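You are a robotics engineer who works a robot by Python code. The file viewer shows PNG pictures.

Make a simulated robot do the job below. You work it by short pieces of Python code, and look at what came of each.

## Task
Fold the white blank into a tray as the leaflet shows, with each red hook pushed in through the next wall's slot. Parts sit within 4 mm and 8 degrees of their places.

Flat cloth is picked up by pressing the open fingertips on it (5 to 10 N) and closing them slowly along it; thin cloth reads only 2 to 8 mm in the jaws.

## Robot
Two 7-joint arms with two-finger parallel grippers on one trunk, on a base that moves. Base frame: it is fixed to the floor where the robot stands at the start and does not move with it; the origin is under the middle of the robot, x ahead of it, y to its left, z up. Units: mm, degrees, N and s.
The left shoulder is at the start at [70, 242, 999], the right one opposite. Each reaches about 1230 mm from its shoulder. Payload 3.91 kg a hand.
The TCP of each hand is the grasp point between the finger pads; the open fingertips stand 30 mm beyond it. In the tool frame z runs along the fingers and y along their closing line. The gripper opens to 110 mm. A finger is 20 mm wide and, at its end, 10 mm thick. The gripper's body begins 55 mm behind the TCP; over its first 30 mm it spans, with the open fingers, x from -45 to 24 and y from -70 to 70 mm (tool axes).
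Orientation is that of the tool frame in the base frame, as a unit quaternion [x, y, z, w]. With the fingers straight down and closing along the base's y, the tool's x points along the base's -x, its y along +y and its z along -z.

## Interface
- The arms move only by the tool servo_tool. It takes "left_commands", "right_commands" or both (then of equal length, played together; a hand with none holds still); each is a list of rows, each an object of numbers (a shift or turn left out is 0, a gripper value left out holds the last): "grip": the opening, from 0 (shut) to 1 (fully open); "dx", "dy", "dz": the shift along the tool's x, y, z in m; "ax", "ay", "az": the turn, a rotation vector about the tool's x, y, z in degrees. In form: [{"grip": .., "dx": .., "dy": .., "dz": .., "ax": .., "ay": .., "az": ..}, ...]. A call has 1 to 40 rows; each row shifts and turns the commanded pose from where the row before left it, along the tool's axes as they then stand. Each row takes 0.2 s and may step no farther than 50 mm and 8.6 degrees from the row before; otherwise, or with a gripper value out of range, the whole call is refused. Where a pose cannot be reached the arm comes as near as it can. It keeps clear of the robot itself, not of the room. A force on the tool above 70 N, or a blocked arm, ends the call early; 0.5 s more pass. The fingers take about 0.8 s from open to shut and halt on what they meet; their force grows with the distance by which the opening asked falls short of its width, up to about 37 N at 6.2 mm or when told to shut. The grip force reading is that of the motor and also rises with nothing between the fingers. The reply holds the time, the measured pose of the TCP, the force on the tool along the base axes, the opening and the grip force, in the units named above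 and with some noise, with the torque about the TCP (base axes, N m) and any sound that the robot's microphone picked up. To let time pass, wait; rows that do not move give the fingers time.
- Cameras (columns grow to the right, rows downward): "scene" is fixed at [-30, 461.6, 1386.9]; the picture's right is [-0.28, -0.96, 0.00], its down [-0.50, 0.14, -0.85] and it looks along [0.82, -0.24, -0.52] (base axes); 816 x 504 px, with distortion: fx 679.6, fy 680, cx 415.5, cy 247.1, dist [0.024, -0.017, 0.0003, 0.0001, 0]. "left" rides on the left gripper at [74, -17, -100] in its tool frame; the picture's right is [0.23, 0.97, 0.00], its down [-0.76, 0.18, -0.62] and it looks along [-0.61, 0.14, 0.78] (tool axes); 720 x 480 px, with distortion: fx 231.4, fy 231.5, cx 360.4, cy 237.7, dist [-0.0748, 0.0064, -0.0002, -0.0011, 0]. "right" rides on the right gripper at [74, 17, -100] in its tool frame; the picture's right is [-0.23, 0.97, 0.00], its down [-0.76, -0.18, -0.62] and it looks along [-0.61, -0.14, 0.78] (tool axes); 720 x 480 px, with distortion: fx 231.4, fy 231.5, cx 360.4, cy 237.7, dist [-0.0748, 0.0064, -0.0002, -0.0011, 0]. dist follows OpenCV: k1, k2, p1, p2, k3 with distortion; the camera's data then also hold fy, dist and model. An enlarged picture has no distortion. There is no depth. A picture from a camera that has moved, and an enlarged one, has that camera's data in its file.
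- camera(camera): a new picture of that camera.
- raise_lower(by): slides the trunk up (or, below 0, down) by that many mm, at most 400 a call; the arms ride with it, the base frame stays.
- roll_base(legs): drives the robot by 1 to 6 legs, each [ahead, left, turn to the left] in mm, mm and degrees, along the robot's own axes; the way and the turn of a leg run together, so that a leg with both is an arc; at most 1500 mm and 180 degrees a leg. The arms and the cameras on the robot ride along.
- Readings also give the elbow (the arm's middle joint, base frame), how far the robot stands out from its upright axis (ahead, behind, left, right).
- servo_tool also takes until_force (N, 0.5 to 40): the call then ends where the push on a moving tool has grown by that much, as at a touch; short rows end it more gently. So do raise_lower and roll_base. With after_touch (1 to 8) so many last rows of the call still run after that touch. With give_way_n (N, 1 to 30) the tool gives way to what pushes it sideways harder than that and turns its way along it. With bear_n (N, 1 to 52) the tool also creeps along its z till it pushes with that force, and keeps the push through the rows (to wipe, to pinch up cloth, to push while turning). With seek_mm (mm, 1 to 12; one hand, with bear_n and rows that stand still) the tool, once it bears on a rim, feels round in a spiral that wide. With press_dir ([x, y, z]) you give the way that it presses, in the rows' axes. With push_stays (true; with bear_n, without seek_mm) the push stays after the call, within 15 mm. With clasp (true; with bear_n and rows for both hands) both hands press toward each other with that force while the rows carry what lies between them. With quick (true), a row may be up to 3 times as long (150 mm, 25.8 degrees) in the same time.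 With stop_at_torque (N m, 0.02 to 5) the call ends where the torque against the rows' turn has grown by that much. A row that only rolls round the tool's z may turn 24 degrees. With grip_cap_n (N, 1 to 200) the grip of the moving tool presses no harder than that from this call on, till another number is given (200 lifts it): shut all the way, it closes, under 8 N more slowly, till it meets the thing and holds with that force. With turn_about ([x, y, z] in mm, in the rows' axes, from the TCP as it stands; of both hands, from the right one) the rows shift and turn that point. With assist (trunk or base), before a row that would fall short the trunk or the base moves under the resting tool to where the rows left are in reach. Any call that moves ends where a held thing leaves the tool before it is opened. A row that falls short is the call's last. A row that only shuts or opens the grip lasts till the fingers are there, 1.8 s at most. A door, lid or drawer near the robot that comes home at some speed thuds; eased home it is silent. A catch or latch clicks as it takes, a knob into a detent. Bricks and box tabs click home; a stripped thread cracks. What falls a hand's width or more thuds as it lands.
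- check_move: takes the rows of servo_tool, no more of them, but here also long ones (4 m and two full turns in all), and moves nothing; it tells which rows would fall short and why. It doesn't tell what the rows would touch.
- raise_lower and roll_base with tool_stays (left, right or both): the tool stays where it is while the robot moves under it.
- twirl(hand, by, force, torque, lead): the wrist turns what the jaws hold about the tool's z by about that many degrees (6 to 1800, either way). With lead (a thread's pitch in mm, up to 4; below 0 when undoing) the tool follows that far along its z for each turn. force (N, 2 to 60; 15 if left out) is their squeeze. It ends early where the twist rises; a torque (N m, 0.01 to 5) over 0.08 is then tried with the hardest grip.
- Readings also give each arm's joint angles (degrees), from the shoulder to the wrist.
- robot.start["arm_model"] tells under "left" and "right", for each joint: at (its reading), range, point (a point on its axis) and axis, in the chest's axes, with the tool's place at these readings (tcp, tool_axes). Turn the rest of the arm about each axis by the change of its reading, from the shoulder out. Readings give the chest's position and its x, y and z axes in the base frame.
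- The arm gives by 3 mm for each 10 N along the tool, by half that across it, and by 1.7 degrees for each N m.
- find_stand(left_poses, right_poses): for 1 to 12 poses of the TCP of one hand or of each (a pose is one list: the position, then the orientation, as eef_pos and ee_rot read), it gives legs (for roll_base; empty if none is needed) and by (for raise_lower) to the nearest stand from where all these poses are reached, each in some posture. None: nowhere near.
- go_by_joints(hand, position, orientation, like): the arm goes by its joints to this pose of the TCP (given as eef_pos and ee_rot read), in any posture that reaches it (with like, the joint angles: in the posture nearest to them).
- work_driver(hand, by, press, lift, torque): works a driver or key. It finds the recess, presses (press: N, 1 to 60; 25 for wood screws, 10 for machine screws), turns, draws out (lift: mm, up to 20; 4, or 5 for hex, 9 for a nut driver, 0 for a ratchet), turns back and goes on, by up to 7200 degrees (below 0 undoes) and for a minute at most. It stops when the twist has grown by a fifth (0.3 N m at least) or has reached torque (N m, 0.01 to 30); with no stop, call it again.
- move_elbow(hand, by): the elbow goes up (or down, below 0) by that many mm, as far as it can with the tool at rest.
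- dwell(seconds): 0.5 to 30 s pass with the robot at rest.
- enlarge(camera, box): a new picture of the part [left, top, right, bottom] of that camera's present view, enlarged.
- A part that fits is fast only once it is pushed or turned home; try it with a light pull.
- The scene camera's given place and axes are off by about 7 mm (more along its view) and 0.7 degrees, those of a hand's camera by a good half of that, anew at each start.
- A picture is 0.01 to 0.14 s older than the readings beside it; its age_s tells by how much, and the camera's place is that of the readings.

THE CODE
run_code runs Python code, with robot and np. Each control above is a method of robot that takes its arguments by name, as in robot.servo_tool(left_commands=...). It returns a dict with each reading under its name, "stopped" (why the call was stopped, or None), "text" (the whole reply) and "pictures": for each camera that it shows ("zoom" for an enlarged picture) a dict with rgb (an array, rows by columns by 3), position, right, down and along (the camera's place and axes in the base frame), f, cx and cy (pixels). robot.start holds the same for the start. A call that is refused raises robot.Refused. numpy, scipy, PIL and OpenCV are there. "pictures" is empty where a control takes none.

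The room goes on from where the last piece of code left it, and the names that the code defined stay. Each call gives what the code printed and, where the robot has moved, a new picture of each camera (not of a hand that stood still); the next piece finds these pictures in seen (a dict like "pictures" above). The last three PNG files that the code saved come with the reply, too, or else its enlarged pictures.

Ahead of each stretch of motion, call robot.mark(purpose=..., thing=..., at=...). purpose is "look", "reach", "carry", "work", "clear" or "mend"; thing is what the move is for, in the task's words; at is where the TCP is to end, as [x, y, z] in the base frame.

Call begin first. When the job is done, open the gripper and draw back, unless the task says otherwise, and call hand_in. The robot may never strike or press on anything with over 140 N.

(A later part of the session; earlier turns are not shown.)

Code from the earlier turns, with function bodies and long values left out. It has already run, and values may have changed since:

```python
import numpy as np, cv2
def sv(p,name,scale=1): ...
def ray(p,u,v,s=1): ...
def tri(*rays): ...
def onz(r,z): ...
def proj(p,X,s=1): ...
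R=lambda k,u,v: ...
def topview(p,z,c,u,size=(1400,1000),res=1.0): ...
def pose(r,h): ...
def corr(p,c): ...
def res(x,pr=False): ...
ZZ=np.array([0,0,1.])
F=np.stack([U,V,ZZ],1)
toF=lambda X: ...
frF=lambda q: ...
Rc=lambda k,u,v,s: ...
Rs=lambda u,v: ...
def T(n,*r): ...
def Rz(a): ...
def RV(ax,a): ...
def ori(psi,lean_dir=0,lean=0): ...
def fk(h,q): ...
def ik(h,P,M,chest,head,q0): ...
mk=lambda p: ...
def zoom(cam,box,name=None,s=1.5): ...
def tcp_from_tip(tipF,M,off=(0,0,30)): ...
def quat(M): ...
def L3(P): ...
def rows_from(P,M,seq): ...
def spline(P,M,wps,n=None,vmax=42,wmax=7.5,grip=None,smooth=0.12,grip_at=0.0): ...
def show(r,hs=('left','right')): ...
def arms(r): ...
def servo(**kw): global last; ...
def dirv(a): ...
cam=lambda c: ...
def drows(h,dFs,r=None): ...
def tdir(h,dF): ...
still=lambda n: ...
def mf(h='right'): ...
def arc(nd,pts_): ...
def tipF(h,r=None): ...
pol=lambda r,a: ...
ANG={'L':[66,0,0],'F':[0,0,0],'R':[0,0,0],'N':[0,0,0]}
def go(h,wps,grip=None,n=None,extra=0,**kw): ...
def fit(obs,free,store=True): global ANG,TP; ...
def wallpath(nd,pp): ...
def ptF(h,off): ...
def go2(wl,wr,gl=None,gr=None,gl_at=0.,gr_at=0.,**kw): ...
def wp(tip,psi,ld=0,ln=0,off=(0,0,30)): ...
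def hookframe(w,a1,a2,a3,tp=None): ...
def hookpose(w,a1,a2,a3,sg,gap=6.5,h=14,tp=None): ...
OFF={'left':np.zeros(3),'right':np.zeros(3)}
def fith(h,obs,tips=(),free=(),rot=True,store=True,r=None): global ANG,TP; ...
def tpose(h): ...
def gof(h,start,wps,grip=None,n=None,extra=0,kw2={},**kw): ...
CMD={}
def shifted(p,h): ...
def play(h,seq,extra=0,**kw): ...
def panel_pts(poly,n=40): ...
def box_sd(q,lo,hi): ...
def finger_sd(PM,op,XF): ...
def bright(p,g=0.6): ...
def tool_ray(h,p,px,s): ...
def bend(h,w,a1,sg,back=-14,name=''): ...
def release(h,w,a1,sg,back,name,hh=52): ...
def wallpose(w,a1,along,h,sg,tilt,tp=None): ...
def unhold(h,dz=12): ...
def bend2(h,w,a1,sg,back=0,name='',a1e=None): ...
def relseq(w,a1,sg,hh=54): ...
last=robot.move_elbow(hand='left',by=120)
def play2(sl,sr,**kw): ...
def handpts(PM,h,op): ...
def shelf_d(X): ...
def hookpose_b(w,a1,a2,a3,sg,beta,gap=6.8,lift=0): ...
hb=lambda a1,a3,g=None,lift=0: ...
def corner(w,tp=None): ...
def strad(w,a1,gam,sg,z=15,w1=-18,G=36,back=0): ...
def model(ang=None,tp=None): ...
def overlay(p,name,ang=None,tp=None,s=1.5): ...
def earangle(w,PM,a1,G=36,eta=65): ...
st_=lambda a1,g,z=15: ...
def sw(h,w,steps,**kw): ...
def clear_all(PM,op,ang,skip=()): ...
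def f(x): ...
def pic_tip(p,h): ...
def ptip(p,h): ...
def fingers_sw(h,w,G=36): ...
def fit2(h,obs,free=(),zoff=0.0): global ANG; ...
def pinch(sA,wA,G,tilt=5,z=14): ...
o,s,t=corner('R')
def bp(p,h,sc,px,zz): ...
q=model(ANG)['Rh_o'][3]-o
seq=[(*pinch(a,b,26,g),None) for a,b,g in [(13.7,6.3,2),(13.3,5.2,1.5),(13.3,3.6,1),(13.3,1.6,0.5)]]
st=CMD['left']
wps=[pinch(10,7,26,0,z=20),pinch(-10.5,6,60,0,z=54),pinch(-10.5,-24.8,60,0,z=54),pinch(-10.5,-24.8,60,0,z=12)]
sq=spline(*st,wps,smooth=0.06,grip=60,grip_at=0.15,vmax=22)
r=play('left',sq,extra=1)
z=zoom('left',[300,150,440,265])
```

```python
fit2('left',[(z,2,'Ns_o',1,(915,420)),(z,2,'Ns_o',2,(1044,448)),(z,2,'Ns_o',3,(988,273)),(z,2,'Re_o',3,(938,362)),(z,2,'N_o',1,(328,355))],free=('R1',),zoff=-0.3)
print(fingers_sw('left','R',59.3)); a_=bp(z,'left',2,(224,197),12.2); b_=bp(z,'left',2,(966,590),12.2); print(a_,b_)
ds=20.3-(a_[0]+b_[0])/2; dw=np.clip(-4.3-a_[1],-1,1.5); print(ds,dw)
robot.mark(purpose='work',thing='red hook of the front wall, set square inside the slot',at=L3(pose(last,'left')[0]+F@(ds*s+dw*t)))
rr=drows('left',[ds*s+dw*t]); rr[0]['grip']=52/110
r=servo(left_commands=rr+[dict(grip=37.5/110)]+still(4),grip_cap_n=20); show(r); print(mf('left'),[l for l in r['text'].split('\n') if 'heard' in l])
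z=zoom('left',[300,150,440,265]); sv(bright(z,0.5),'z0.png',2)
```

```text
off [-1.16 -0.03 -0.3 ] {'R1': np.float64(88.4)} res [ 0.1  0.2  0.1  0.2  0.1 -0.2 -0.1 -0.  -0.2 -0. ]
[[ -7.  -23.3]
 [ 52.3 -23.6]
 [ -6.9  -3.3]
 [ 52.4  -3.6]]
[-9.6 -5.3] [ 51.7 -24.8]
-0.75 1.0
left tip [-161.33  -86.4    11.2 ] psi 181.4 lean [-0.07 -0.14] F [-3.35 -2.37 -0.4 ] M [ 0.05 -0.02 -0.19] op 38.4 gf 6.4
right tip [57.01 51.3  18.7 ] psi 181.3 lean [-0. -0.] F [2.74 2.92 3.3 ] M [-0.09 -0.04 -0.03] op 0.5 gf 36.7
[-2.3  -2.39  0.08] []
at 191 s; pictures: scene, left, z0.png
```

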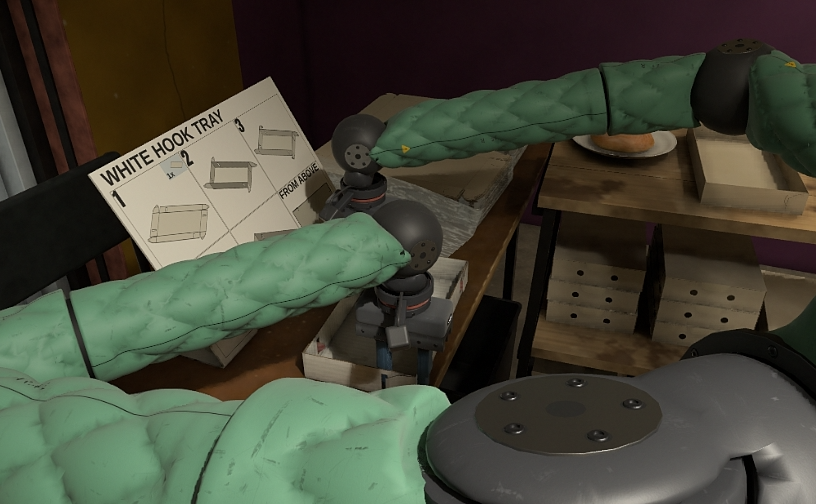

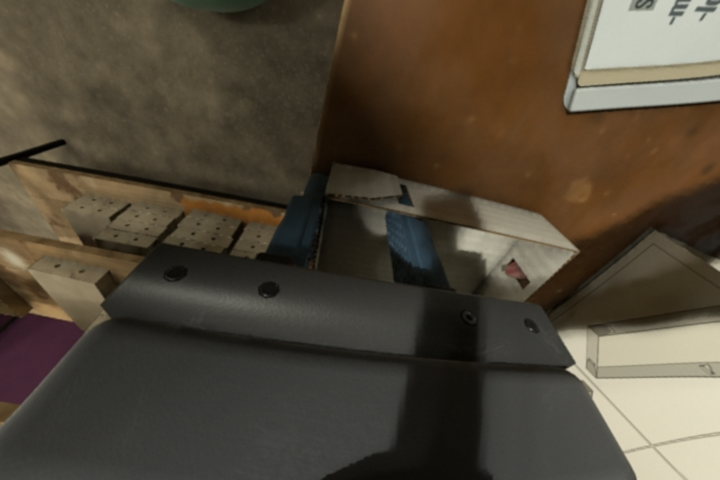

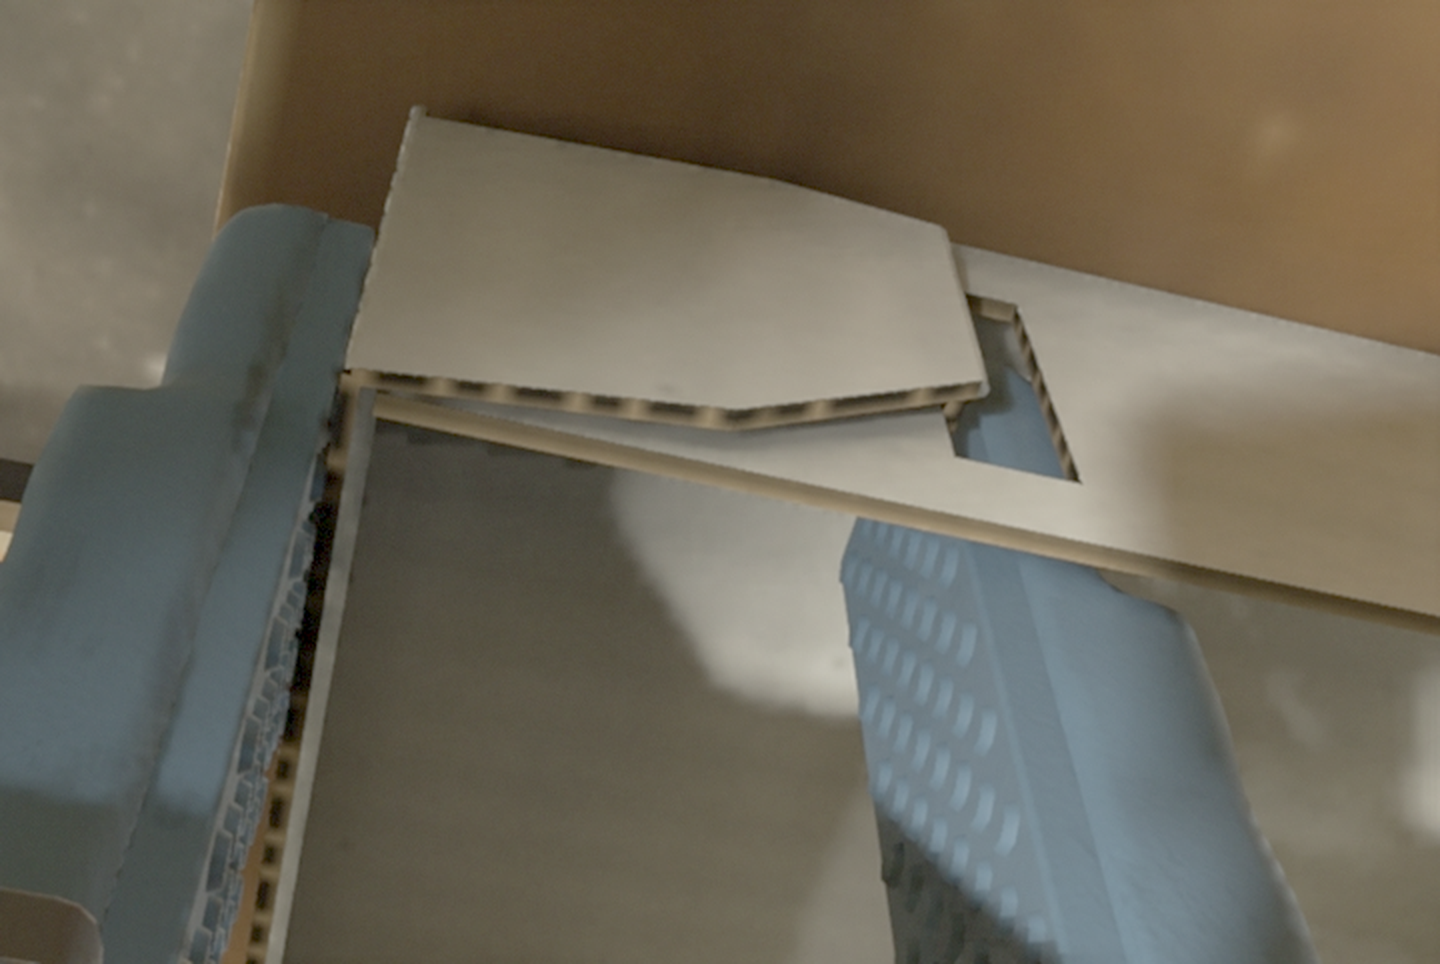

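```python
zprev=z
r=servo(left_commands=[dict(grip=54/110)]+still(3)); show(r); print(mf('left'),[l for l in r['text'].split('\n') if 'heard' in l])
z=zoom('left',[300,150,440,265]); sv(bright(z,0.5),'z0.png',2)
zs=zoom('scene',[350,345,430,400]); sv(bright(zs,0.7),'z1.png',1.3)
```

```text
left tip [-161.12  -86.2    11.4 ] psi 181.4 lean [-0.11 -0.03] F [-0.28 -0.31  0.2 ] M [-0.02 -0.   -0.01] op 53.7 gf 0.0
right tip [56.65 50.94 18.7 ] psi 181.3 lean [-0. -0.] F [1.41 0.95 3.9 ] M [-0.03 -0.04  0.01] op 0.5 gf 37.3
[-0.4  -0.37 -0.28] []
at 192 s; pictures: scene, left, z0.png, z1.png
```

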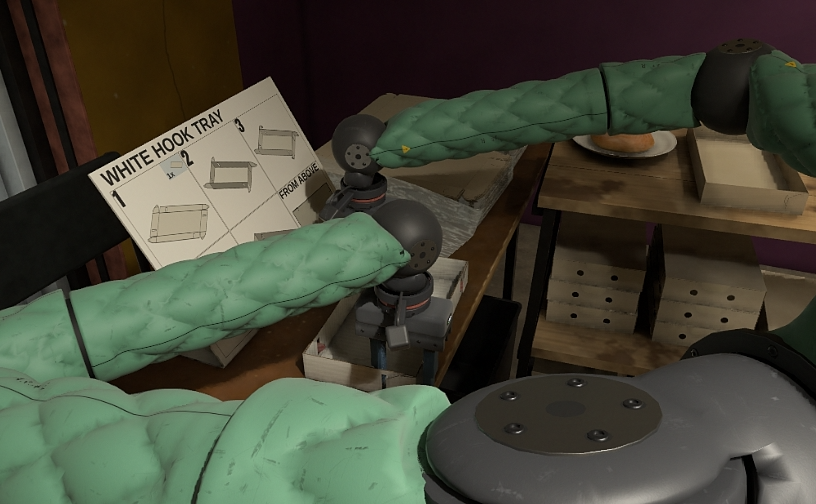

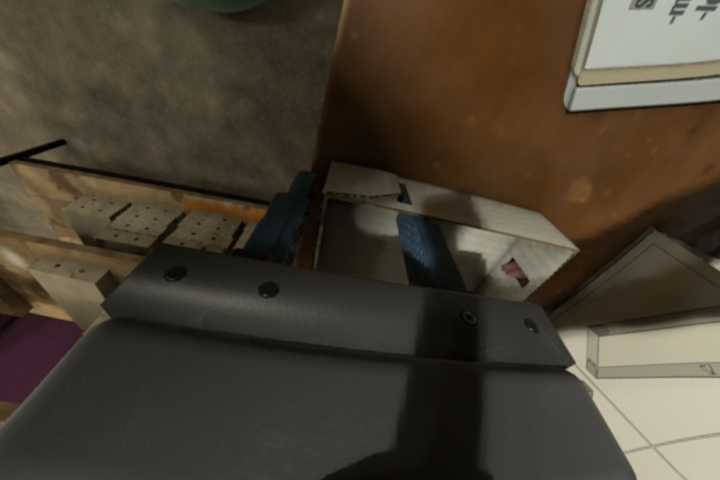

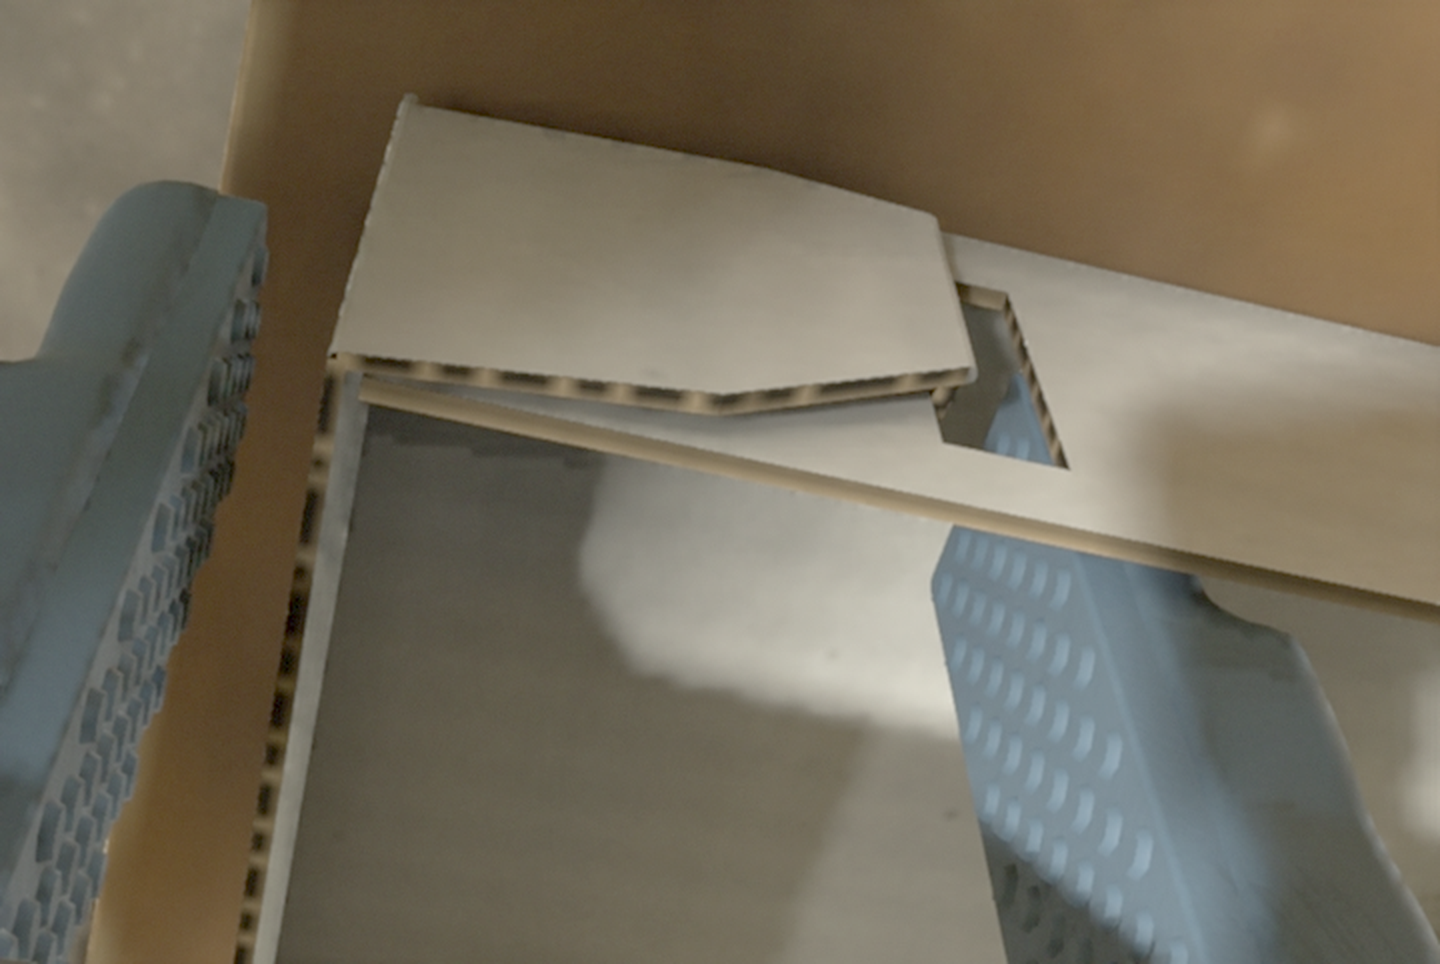

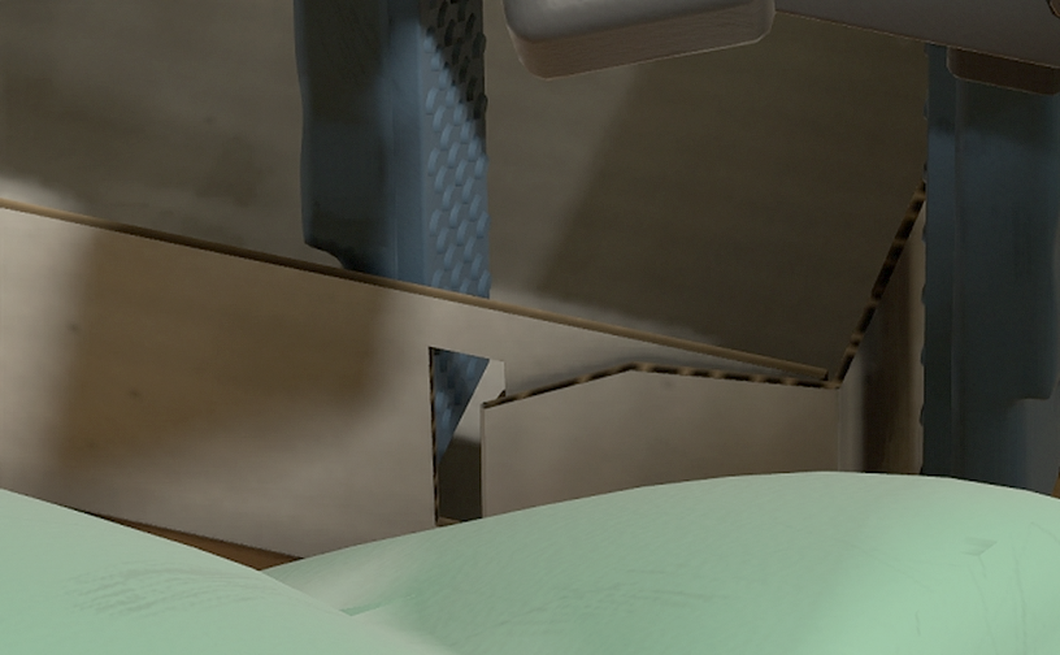

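```python
zc=zoom('left',[380,165,420,210]); sv(bright(zc,0.5),'z0.png',2)
ANG['R']=[89.5,86,100]
fit2('left',[(z,2,'Ns_o',1,(943,441)),(z,2,'Ns_o',2,(1071,470)),(z,2,'Ns_o',3,(1008,293)),(z,2,'Re_o',3,(972,367)),(z,2,'N_o',1,(360,385)),(z,2,'Re_o',5,(338,353)),(z,2,'Re_o',2,(934,214))],free=('R0','R1'),zoff=0.3)
for a in (90,100,110):
    m=model({'R':[*ANG['R'][:2],a]}); print(a,np.round(proj(shifted(zc,'left'),frF(m['Rh_o'][[6,5,4]]),2)).tolist(),np.round(proj(shifted(zc,'left'),frF(m['Rh'][[6,5,4]]),2)).tolist())
overlay(bright(shifted(zc,'left'),0.5),'o1',ANG,s=2)
```

```text
off [-0.45 -1.96  0.3 ] {'R0': np.float64(89.3), 'R1': np.float64(86.5)} res [ 0.   0.3 -0.   0.2  0.1 -0.2 -0.  -0.1 -0.1 -0.1  0.  -0.2 -0.1  0.1]
90 [[742.0, 590.0], [671.0, 770.0], [591.0, 903.0]] [[686.0, 581.0], [617.0, 761.0], [540.0, 895.0]]
100 [[740.0, 594.0], [631.0, 764.0], [514.0, 889.0]] [[688.0, 576.0], [580.0, 748.0], [466.0, 873.0]]
110 [[738.0, 598.0], [593.0, 753.0], [441.0, 863.0]] [[690.0, 572.0], [547.0, 729.0], [397.0, 840.0]]
at 192 s; pictures: z0.png, o1.png
```

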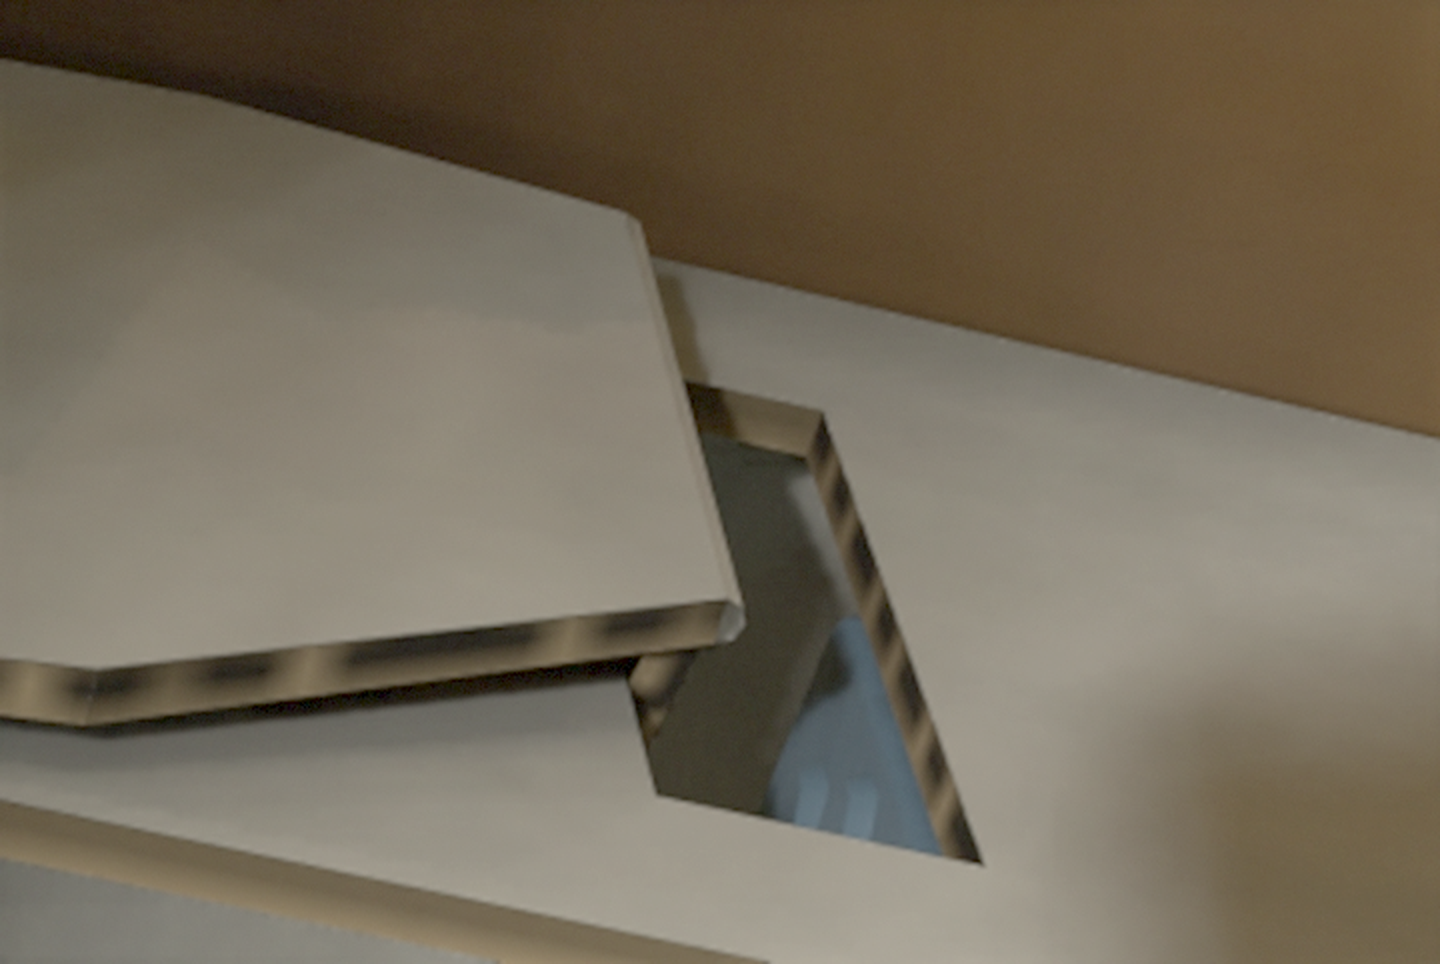

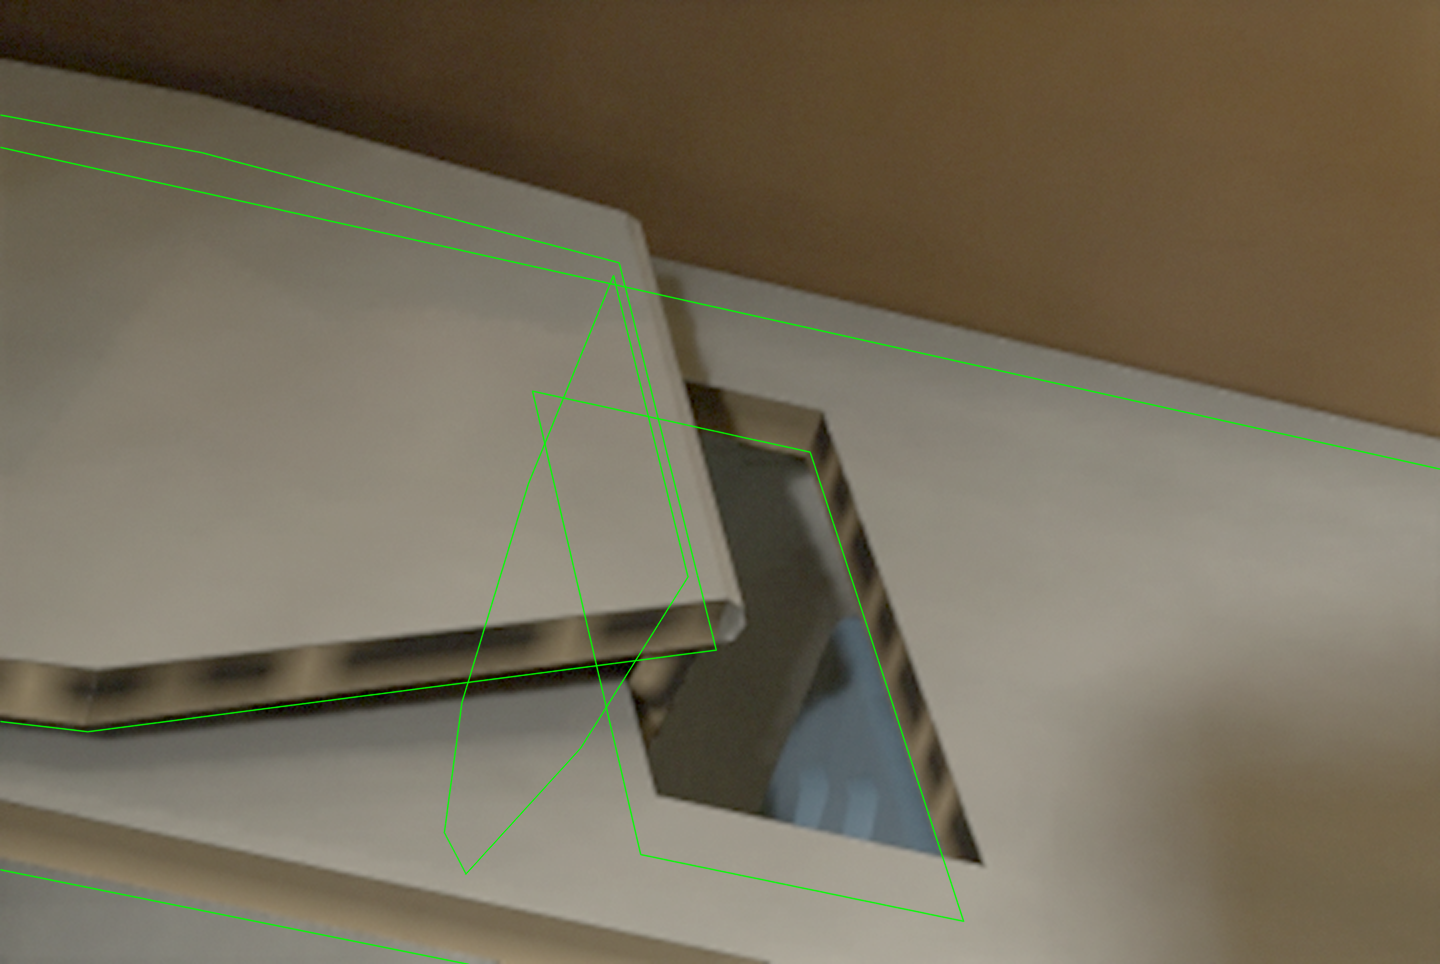

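```python
def inpose(w,sc,we,z,sg,tp=None):
    "fingers inside the slot wall, closing along s; centre at s=sc, pad edge at w=we; sg=+1 camera outside"
    o,s,t=corner(w,tp);xx=sg*t;M=F@np.stack([xx,np.cross(-ZZ,xx),-ZZ],1)
    return tcp_from_tip(o+sc*s+(we-10)*t+z*ZZ,M),M
OFF['left']=np.array([-0.6,-0.8,0.]); st=tpose('left'); tip0=toF(st[0]+30*st[1][:,2])
A=inpose('N',19,-4.3,56,-1); tipA=toF(A[0]+30*A[1][:,2]); print(tip0,tipA)
wps=[wp(tip0+[1,0,44],183),wp(tip0*0.2+tipA*0.8+[0,0,9],256)]
robot.mark(purpose='reach',thing='red hook of the near wall, from inside, to set it square',at=L3(inpose('N',19,-4.3,12,-1)[0]))
r=gof('left',st,wps,grip=62,grip_at=0.3,smooth=0.04,vmax=25,wmax=8,extra=1); show(r); arms(r)
p=cam('left');m=model(ANG)
c=proj(p,frF(m['Ns'].mean(0)[None]),1)[0]; print(c)
z=zoom('left',[c[0]-75,max(c[1]-75,0),c[0]+75,max(c[1]-75,0)+110]); sv(bright(z,0.5),'z0.png',2); overlay(bright(shifted(z,'left'),0.5),'o1',ANG,s=2)
```

```text
[-161.72  -87.     11.4 ] [-158.91   30.06   56.  ]
left tip [-157.7     7.78   57.4 ] psi 256.2 lean [-0. -0.] F [0.16 0.47 1.  ] M [ 0.03 -0.01 -0.05] op 61.7 gf 0.1
right tip [56.99 50.8  20.3 ] psi 181.4 lean [-0. -0.] F [ 0.2  -0.47  4.  ] M [-0.09 -0.07  0.01] op 0.5 gf 36.8
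left [69.1, 60.9, -74.9, 125.6, 79.4, -93.1, 105.4] elbow [-617.  212.  264.]
right [90.1, 5.8, -102.7, 76.6, -87.4, 77.3, -76.9] elbow [ 134. -440.  352.]
chest [65.4, 102.6, 1119.2]
[389.37  50.57]
at 196 s; pictures: scene, left, z0.png, o1.png
```

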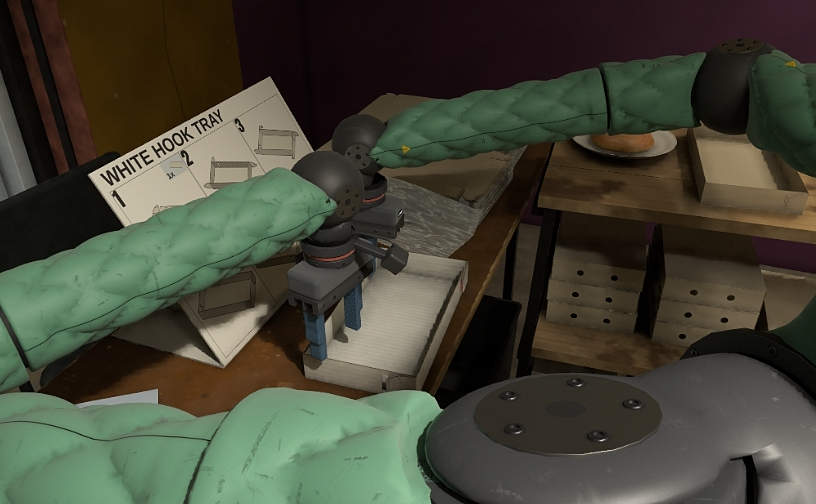

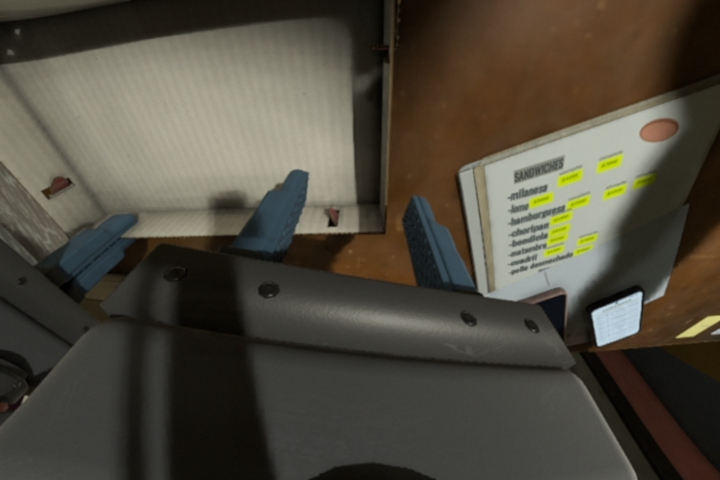

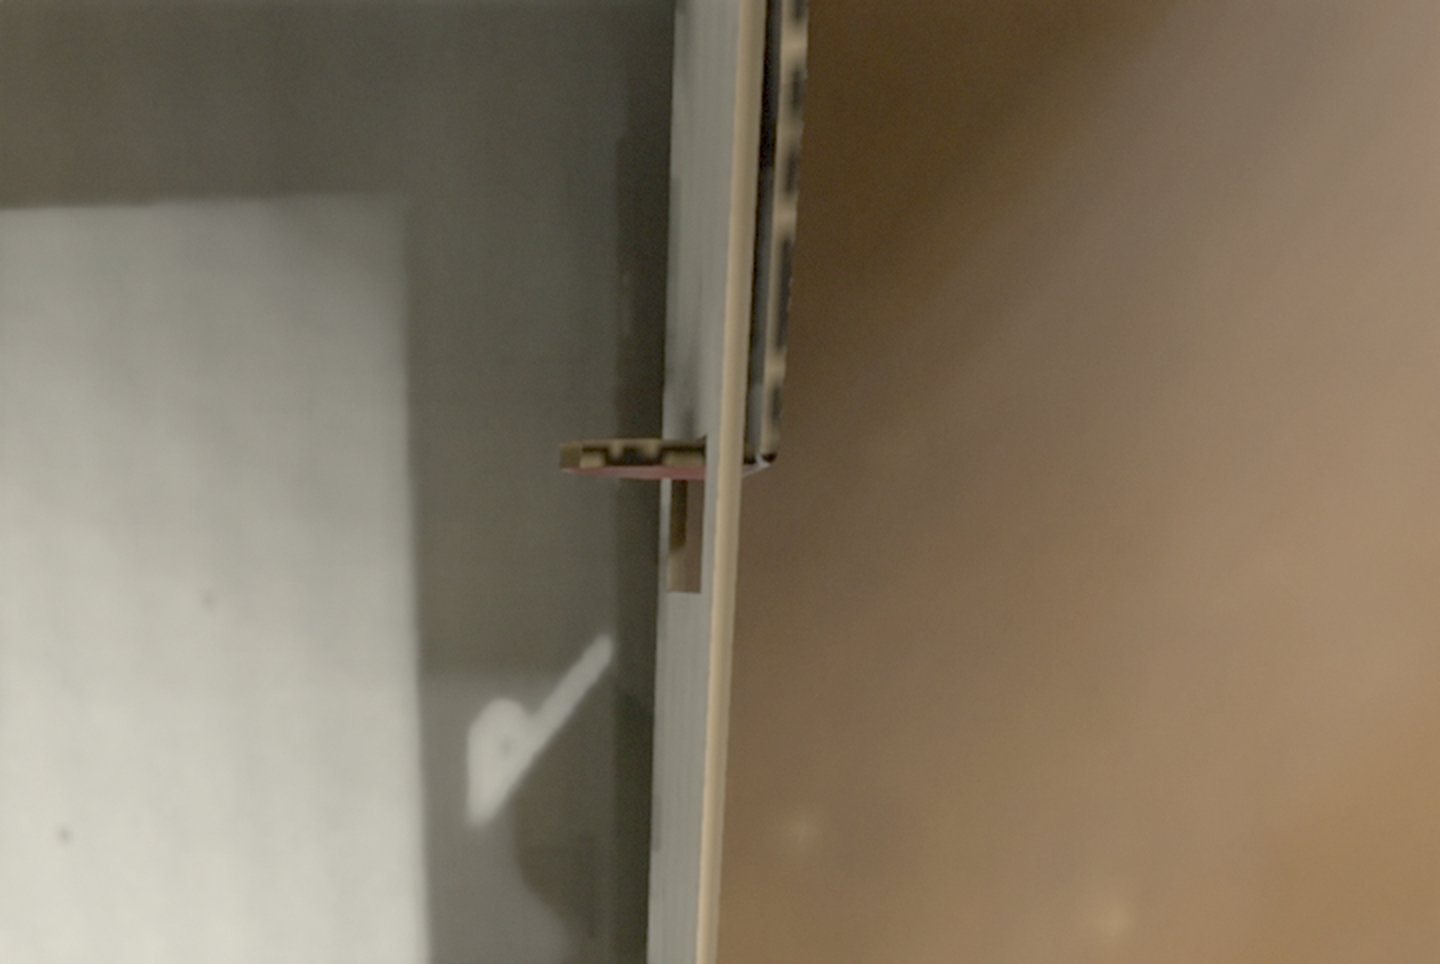

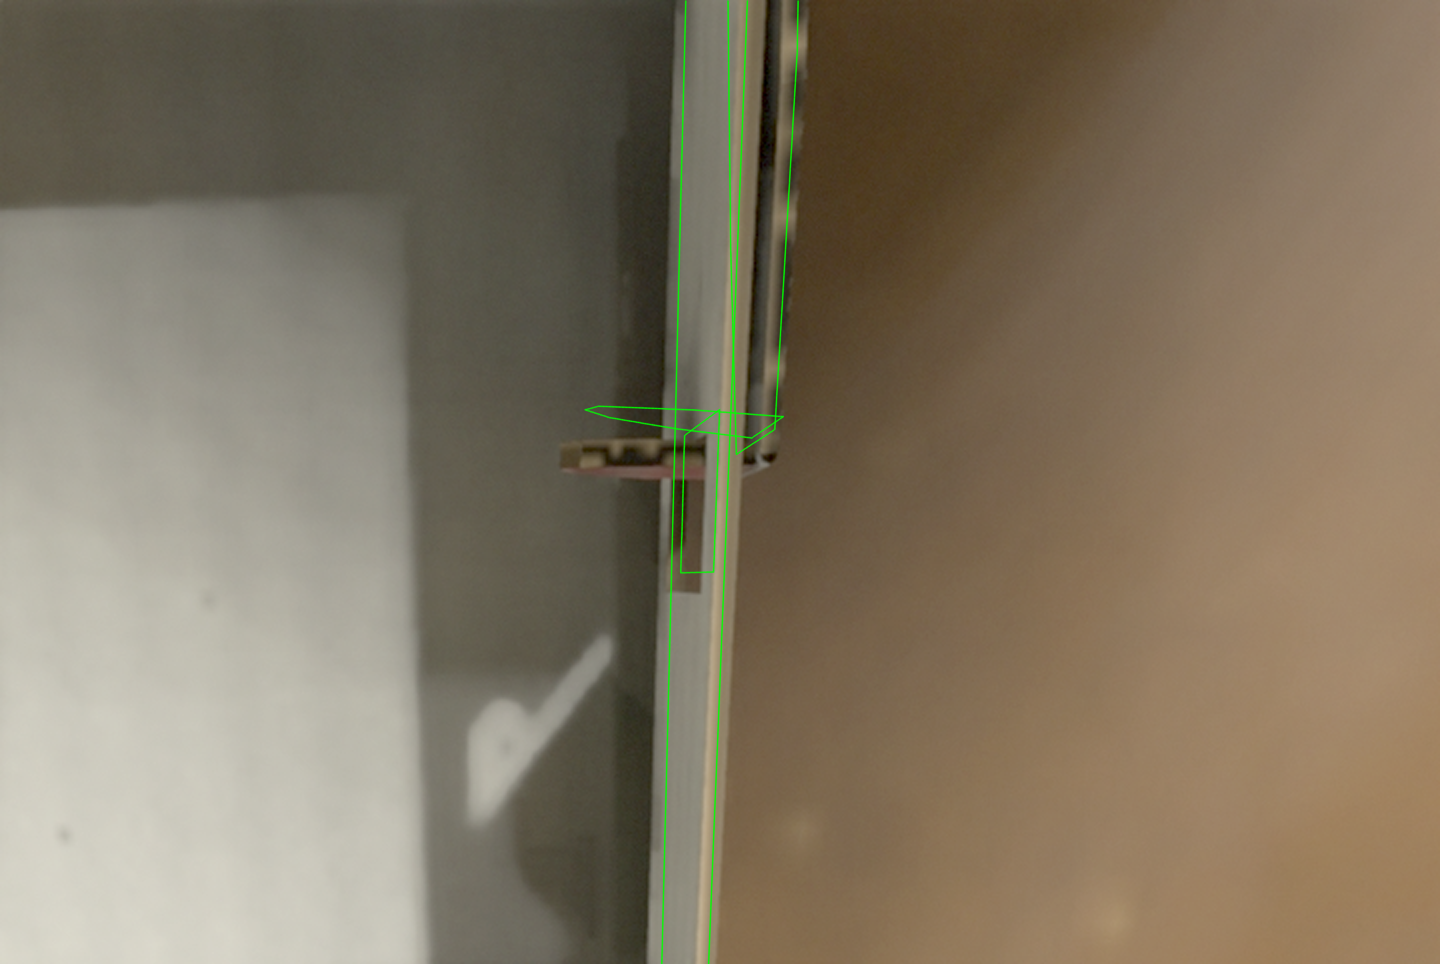

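```python
fit2('left',[(z,2,'Ns',2,(700,592)),(z,2,'Ns',3,(667,591)),(z,2,'Ns',1,(706,436)),(z,2,'Re_o',3,(779,455)),(z,2,'Rh',3,(560,446)),(z,2,'Rh_o',3,(559,469)),(z,2,'Rh',4,(581,441)),(z,2,'Rh_o',4,(580,465))],free=('R0','R1','R2'),zoff=0)
z2=zoom('left',[300,180,410,250]); sv(bright(z2,0.6),'z0.png',2); overlay(bright(shifted(z2,'left'),0.6),'o1',ANG,s=2)
z3=zoom('left',[20,150,120,230]); sv(bright(z3,0.6),'z1.png',1.3)
```

```text
off [-1.46 -2.02  0.  ] {'R0': np.float64(89.5), 'R1': np.float64(87.1), 'R2': np.float64(97.1)} res [-0.   0.1  0.1  0.  -0.1 -0.1 -0.3 -0.1  0.4 -0.2  0.4  0.  -0.2 -0.  -0.2  0.2]
at 196 s; pictures: z0.png, o1.png, z1.png
```

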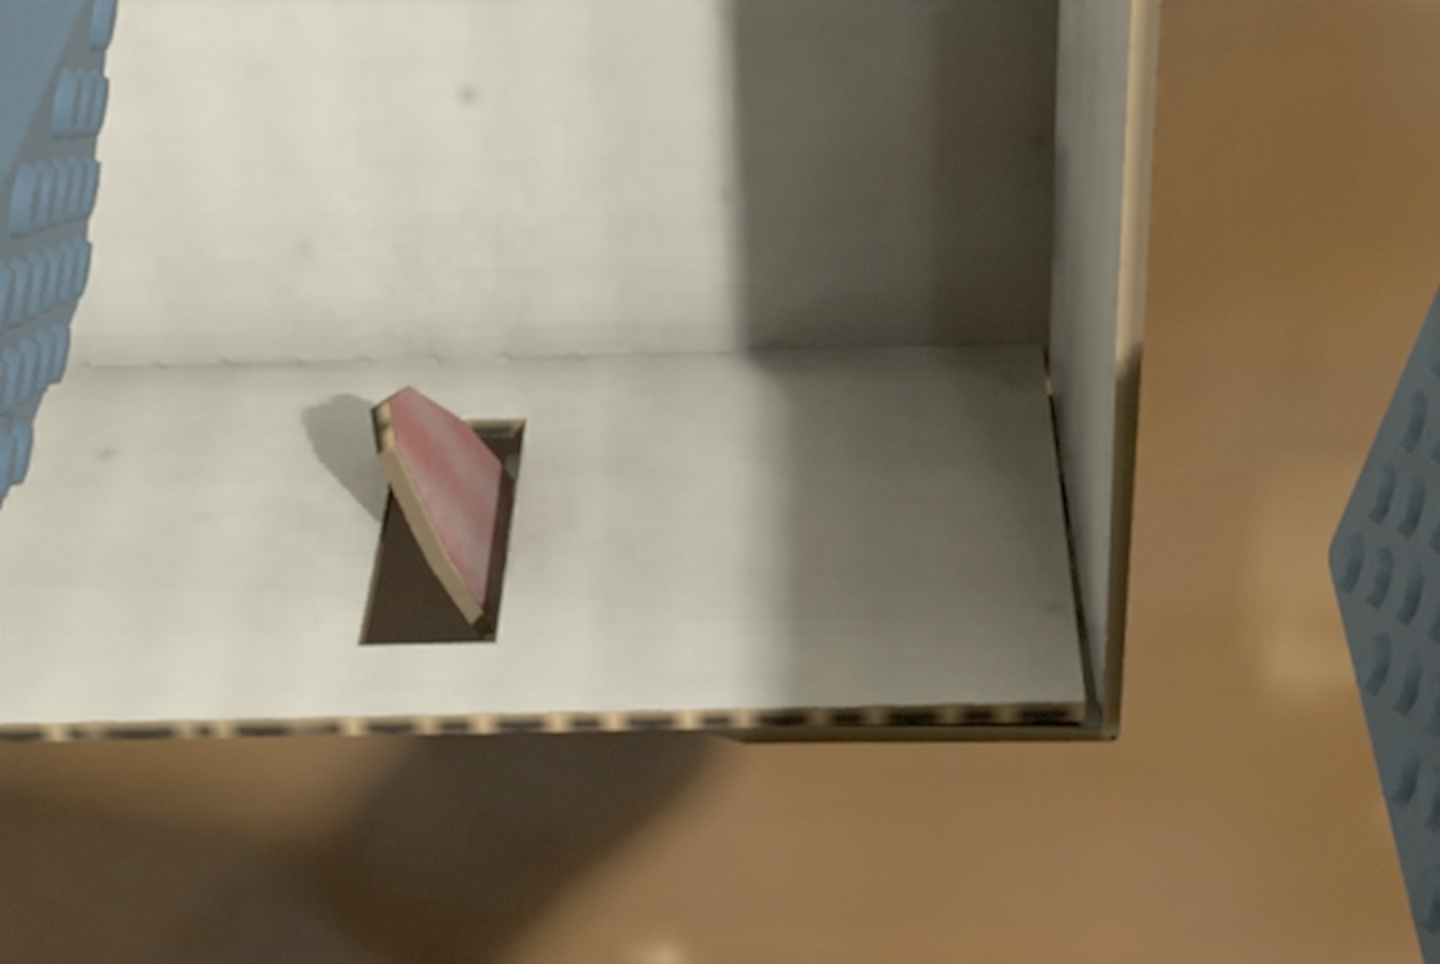

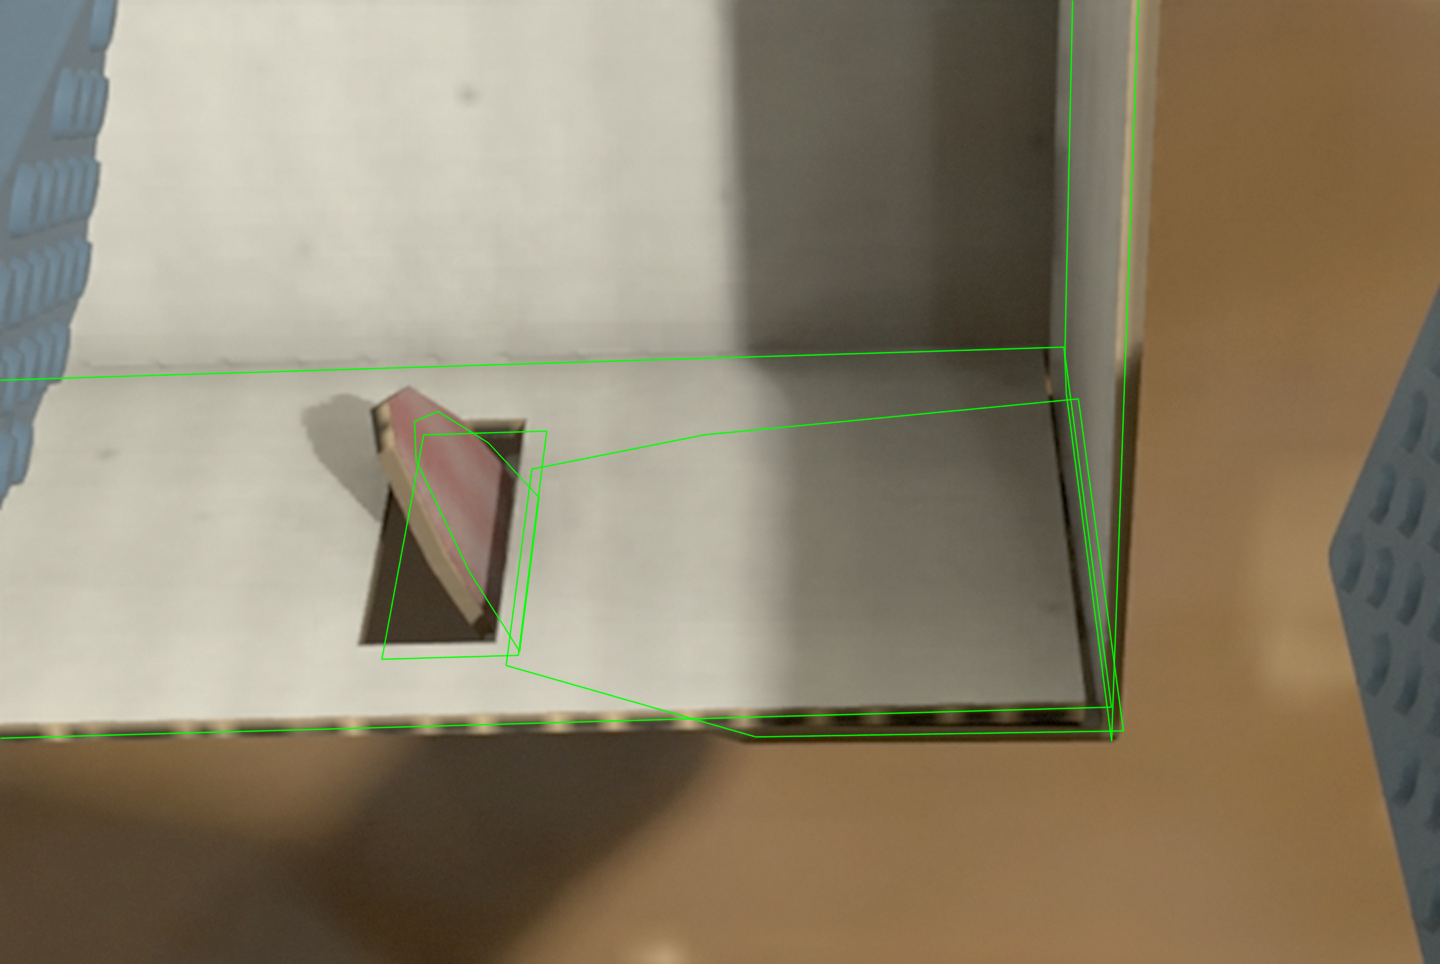

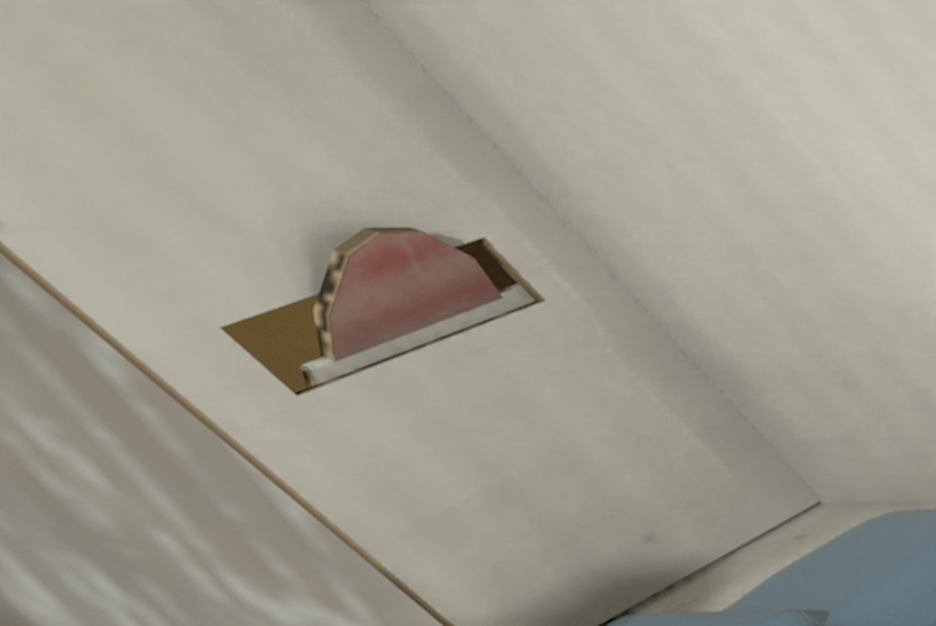

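```python
zc=zoom('left',[362,28,412,68]); sv(bright(zc,0.45),'z0.png',2)
for a in (93,95,97,99):
    m=model({'R':[*ANG['R'][:2],a]}); print(a,np.round(proj(shifted(zc,'left'),frF(m['Rh'][[6,5,4,3]]),2)).tolist(),np.round(proj(shifted(zc,'left'),frF(m['Rh_o'][[3,2,1,0]]),2)).tolist())
m=model(ANG); print(np.round(proj(shifted(zc,'left'),frF(np.array([m['N'][1]+k*corner('R')[1] for k in (28,48)])),2)))
overlay(bright(shifted(zc,'left'),0.45),'o1',ANG,s=2)
```

```text
93 [[910.0, 441.0], [665.0, 457.0], [402.0, 480.0], [366.0, 490.0]] [[367.0, 561.0], [434.0, 565.0], [618.0, 563.0], [827.0, 556.0]]
95 [[911.0, 441.0], [666.0, 446.0], [403.0, 458.0], [367.0, 467.0]] [[366.0, 538.0], [434.0, 547.0], [617.0, 553.0], [826.0, 556.0]]
97 [[912.0, 441.0], [668.0, 435.0], [405.0, 435.0], [369.0, 444.0]] [[366.0, 515.0], [434.0, 528.0], [617.0, 543.0], [825.0, 556.0]]
99 [[913.0, 441.0], [670.0, 424.0], [407.0, 413.0], [372.0, 421.0]] [[366.0, 492.0], [434.0, 509.0], [617.0, 534.0], [824.0, 555.0]]
[[ 802.  -74.]
 [ 761. 1063.]]
at 196 s; pictures: z0.png, o1.png
```

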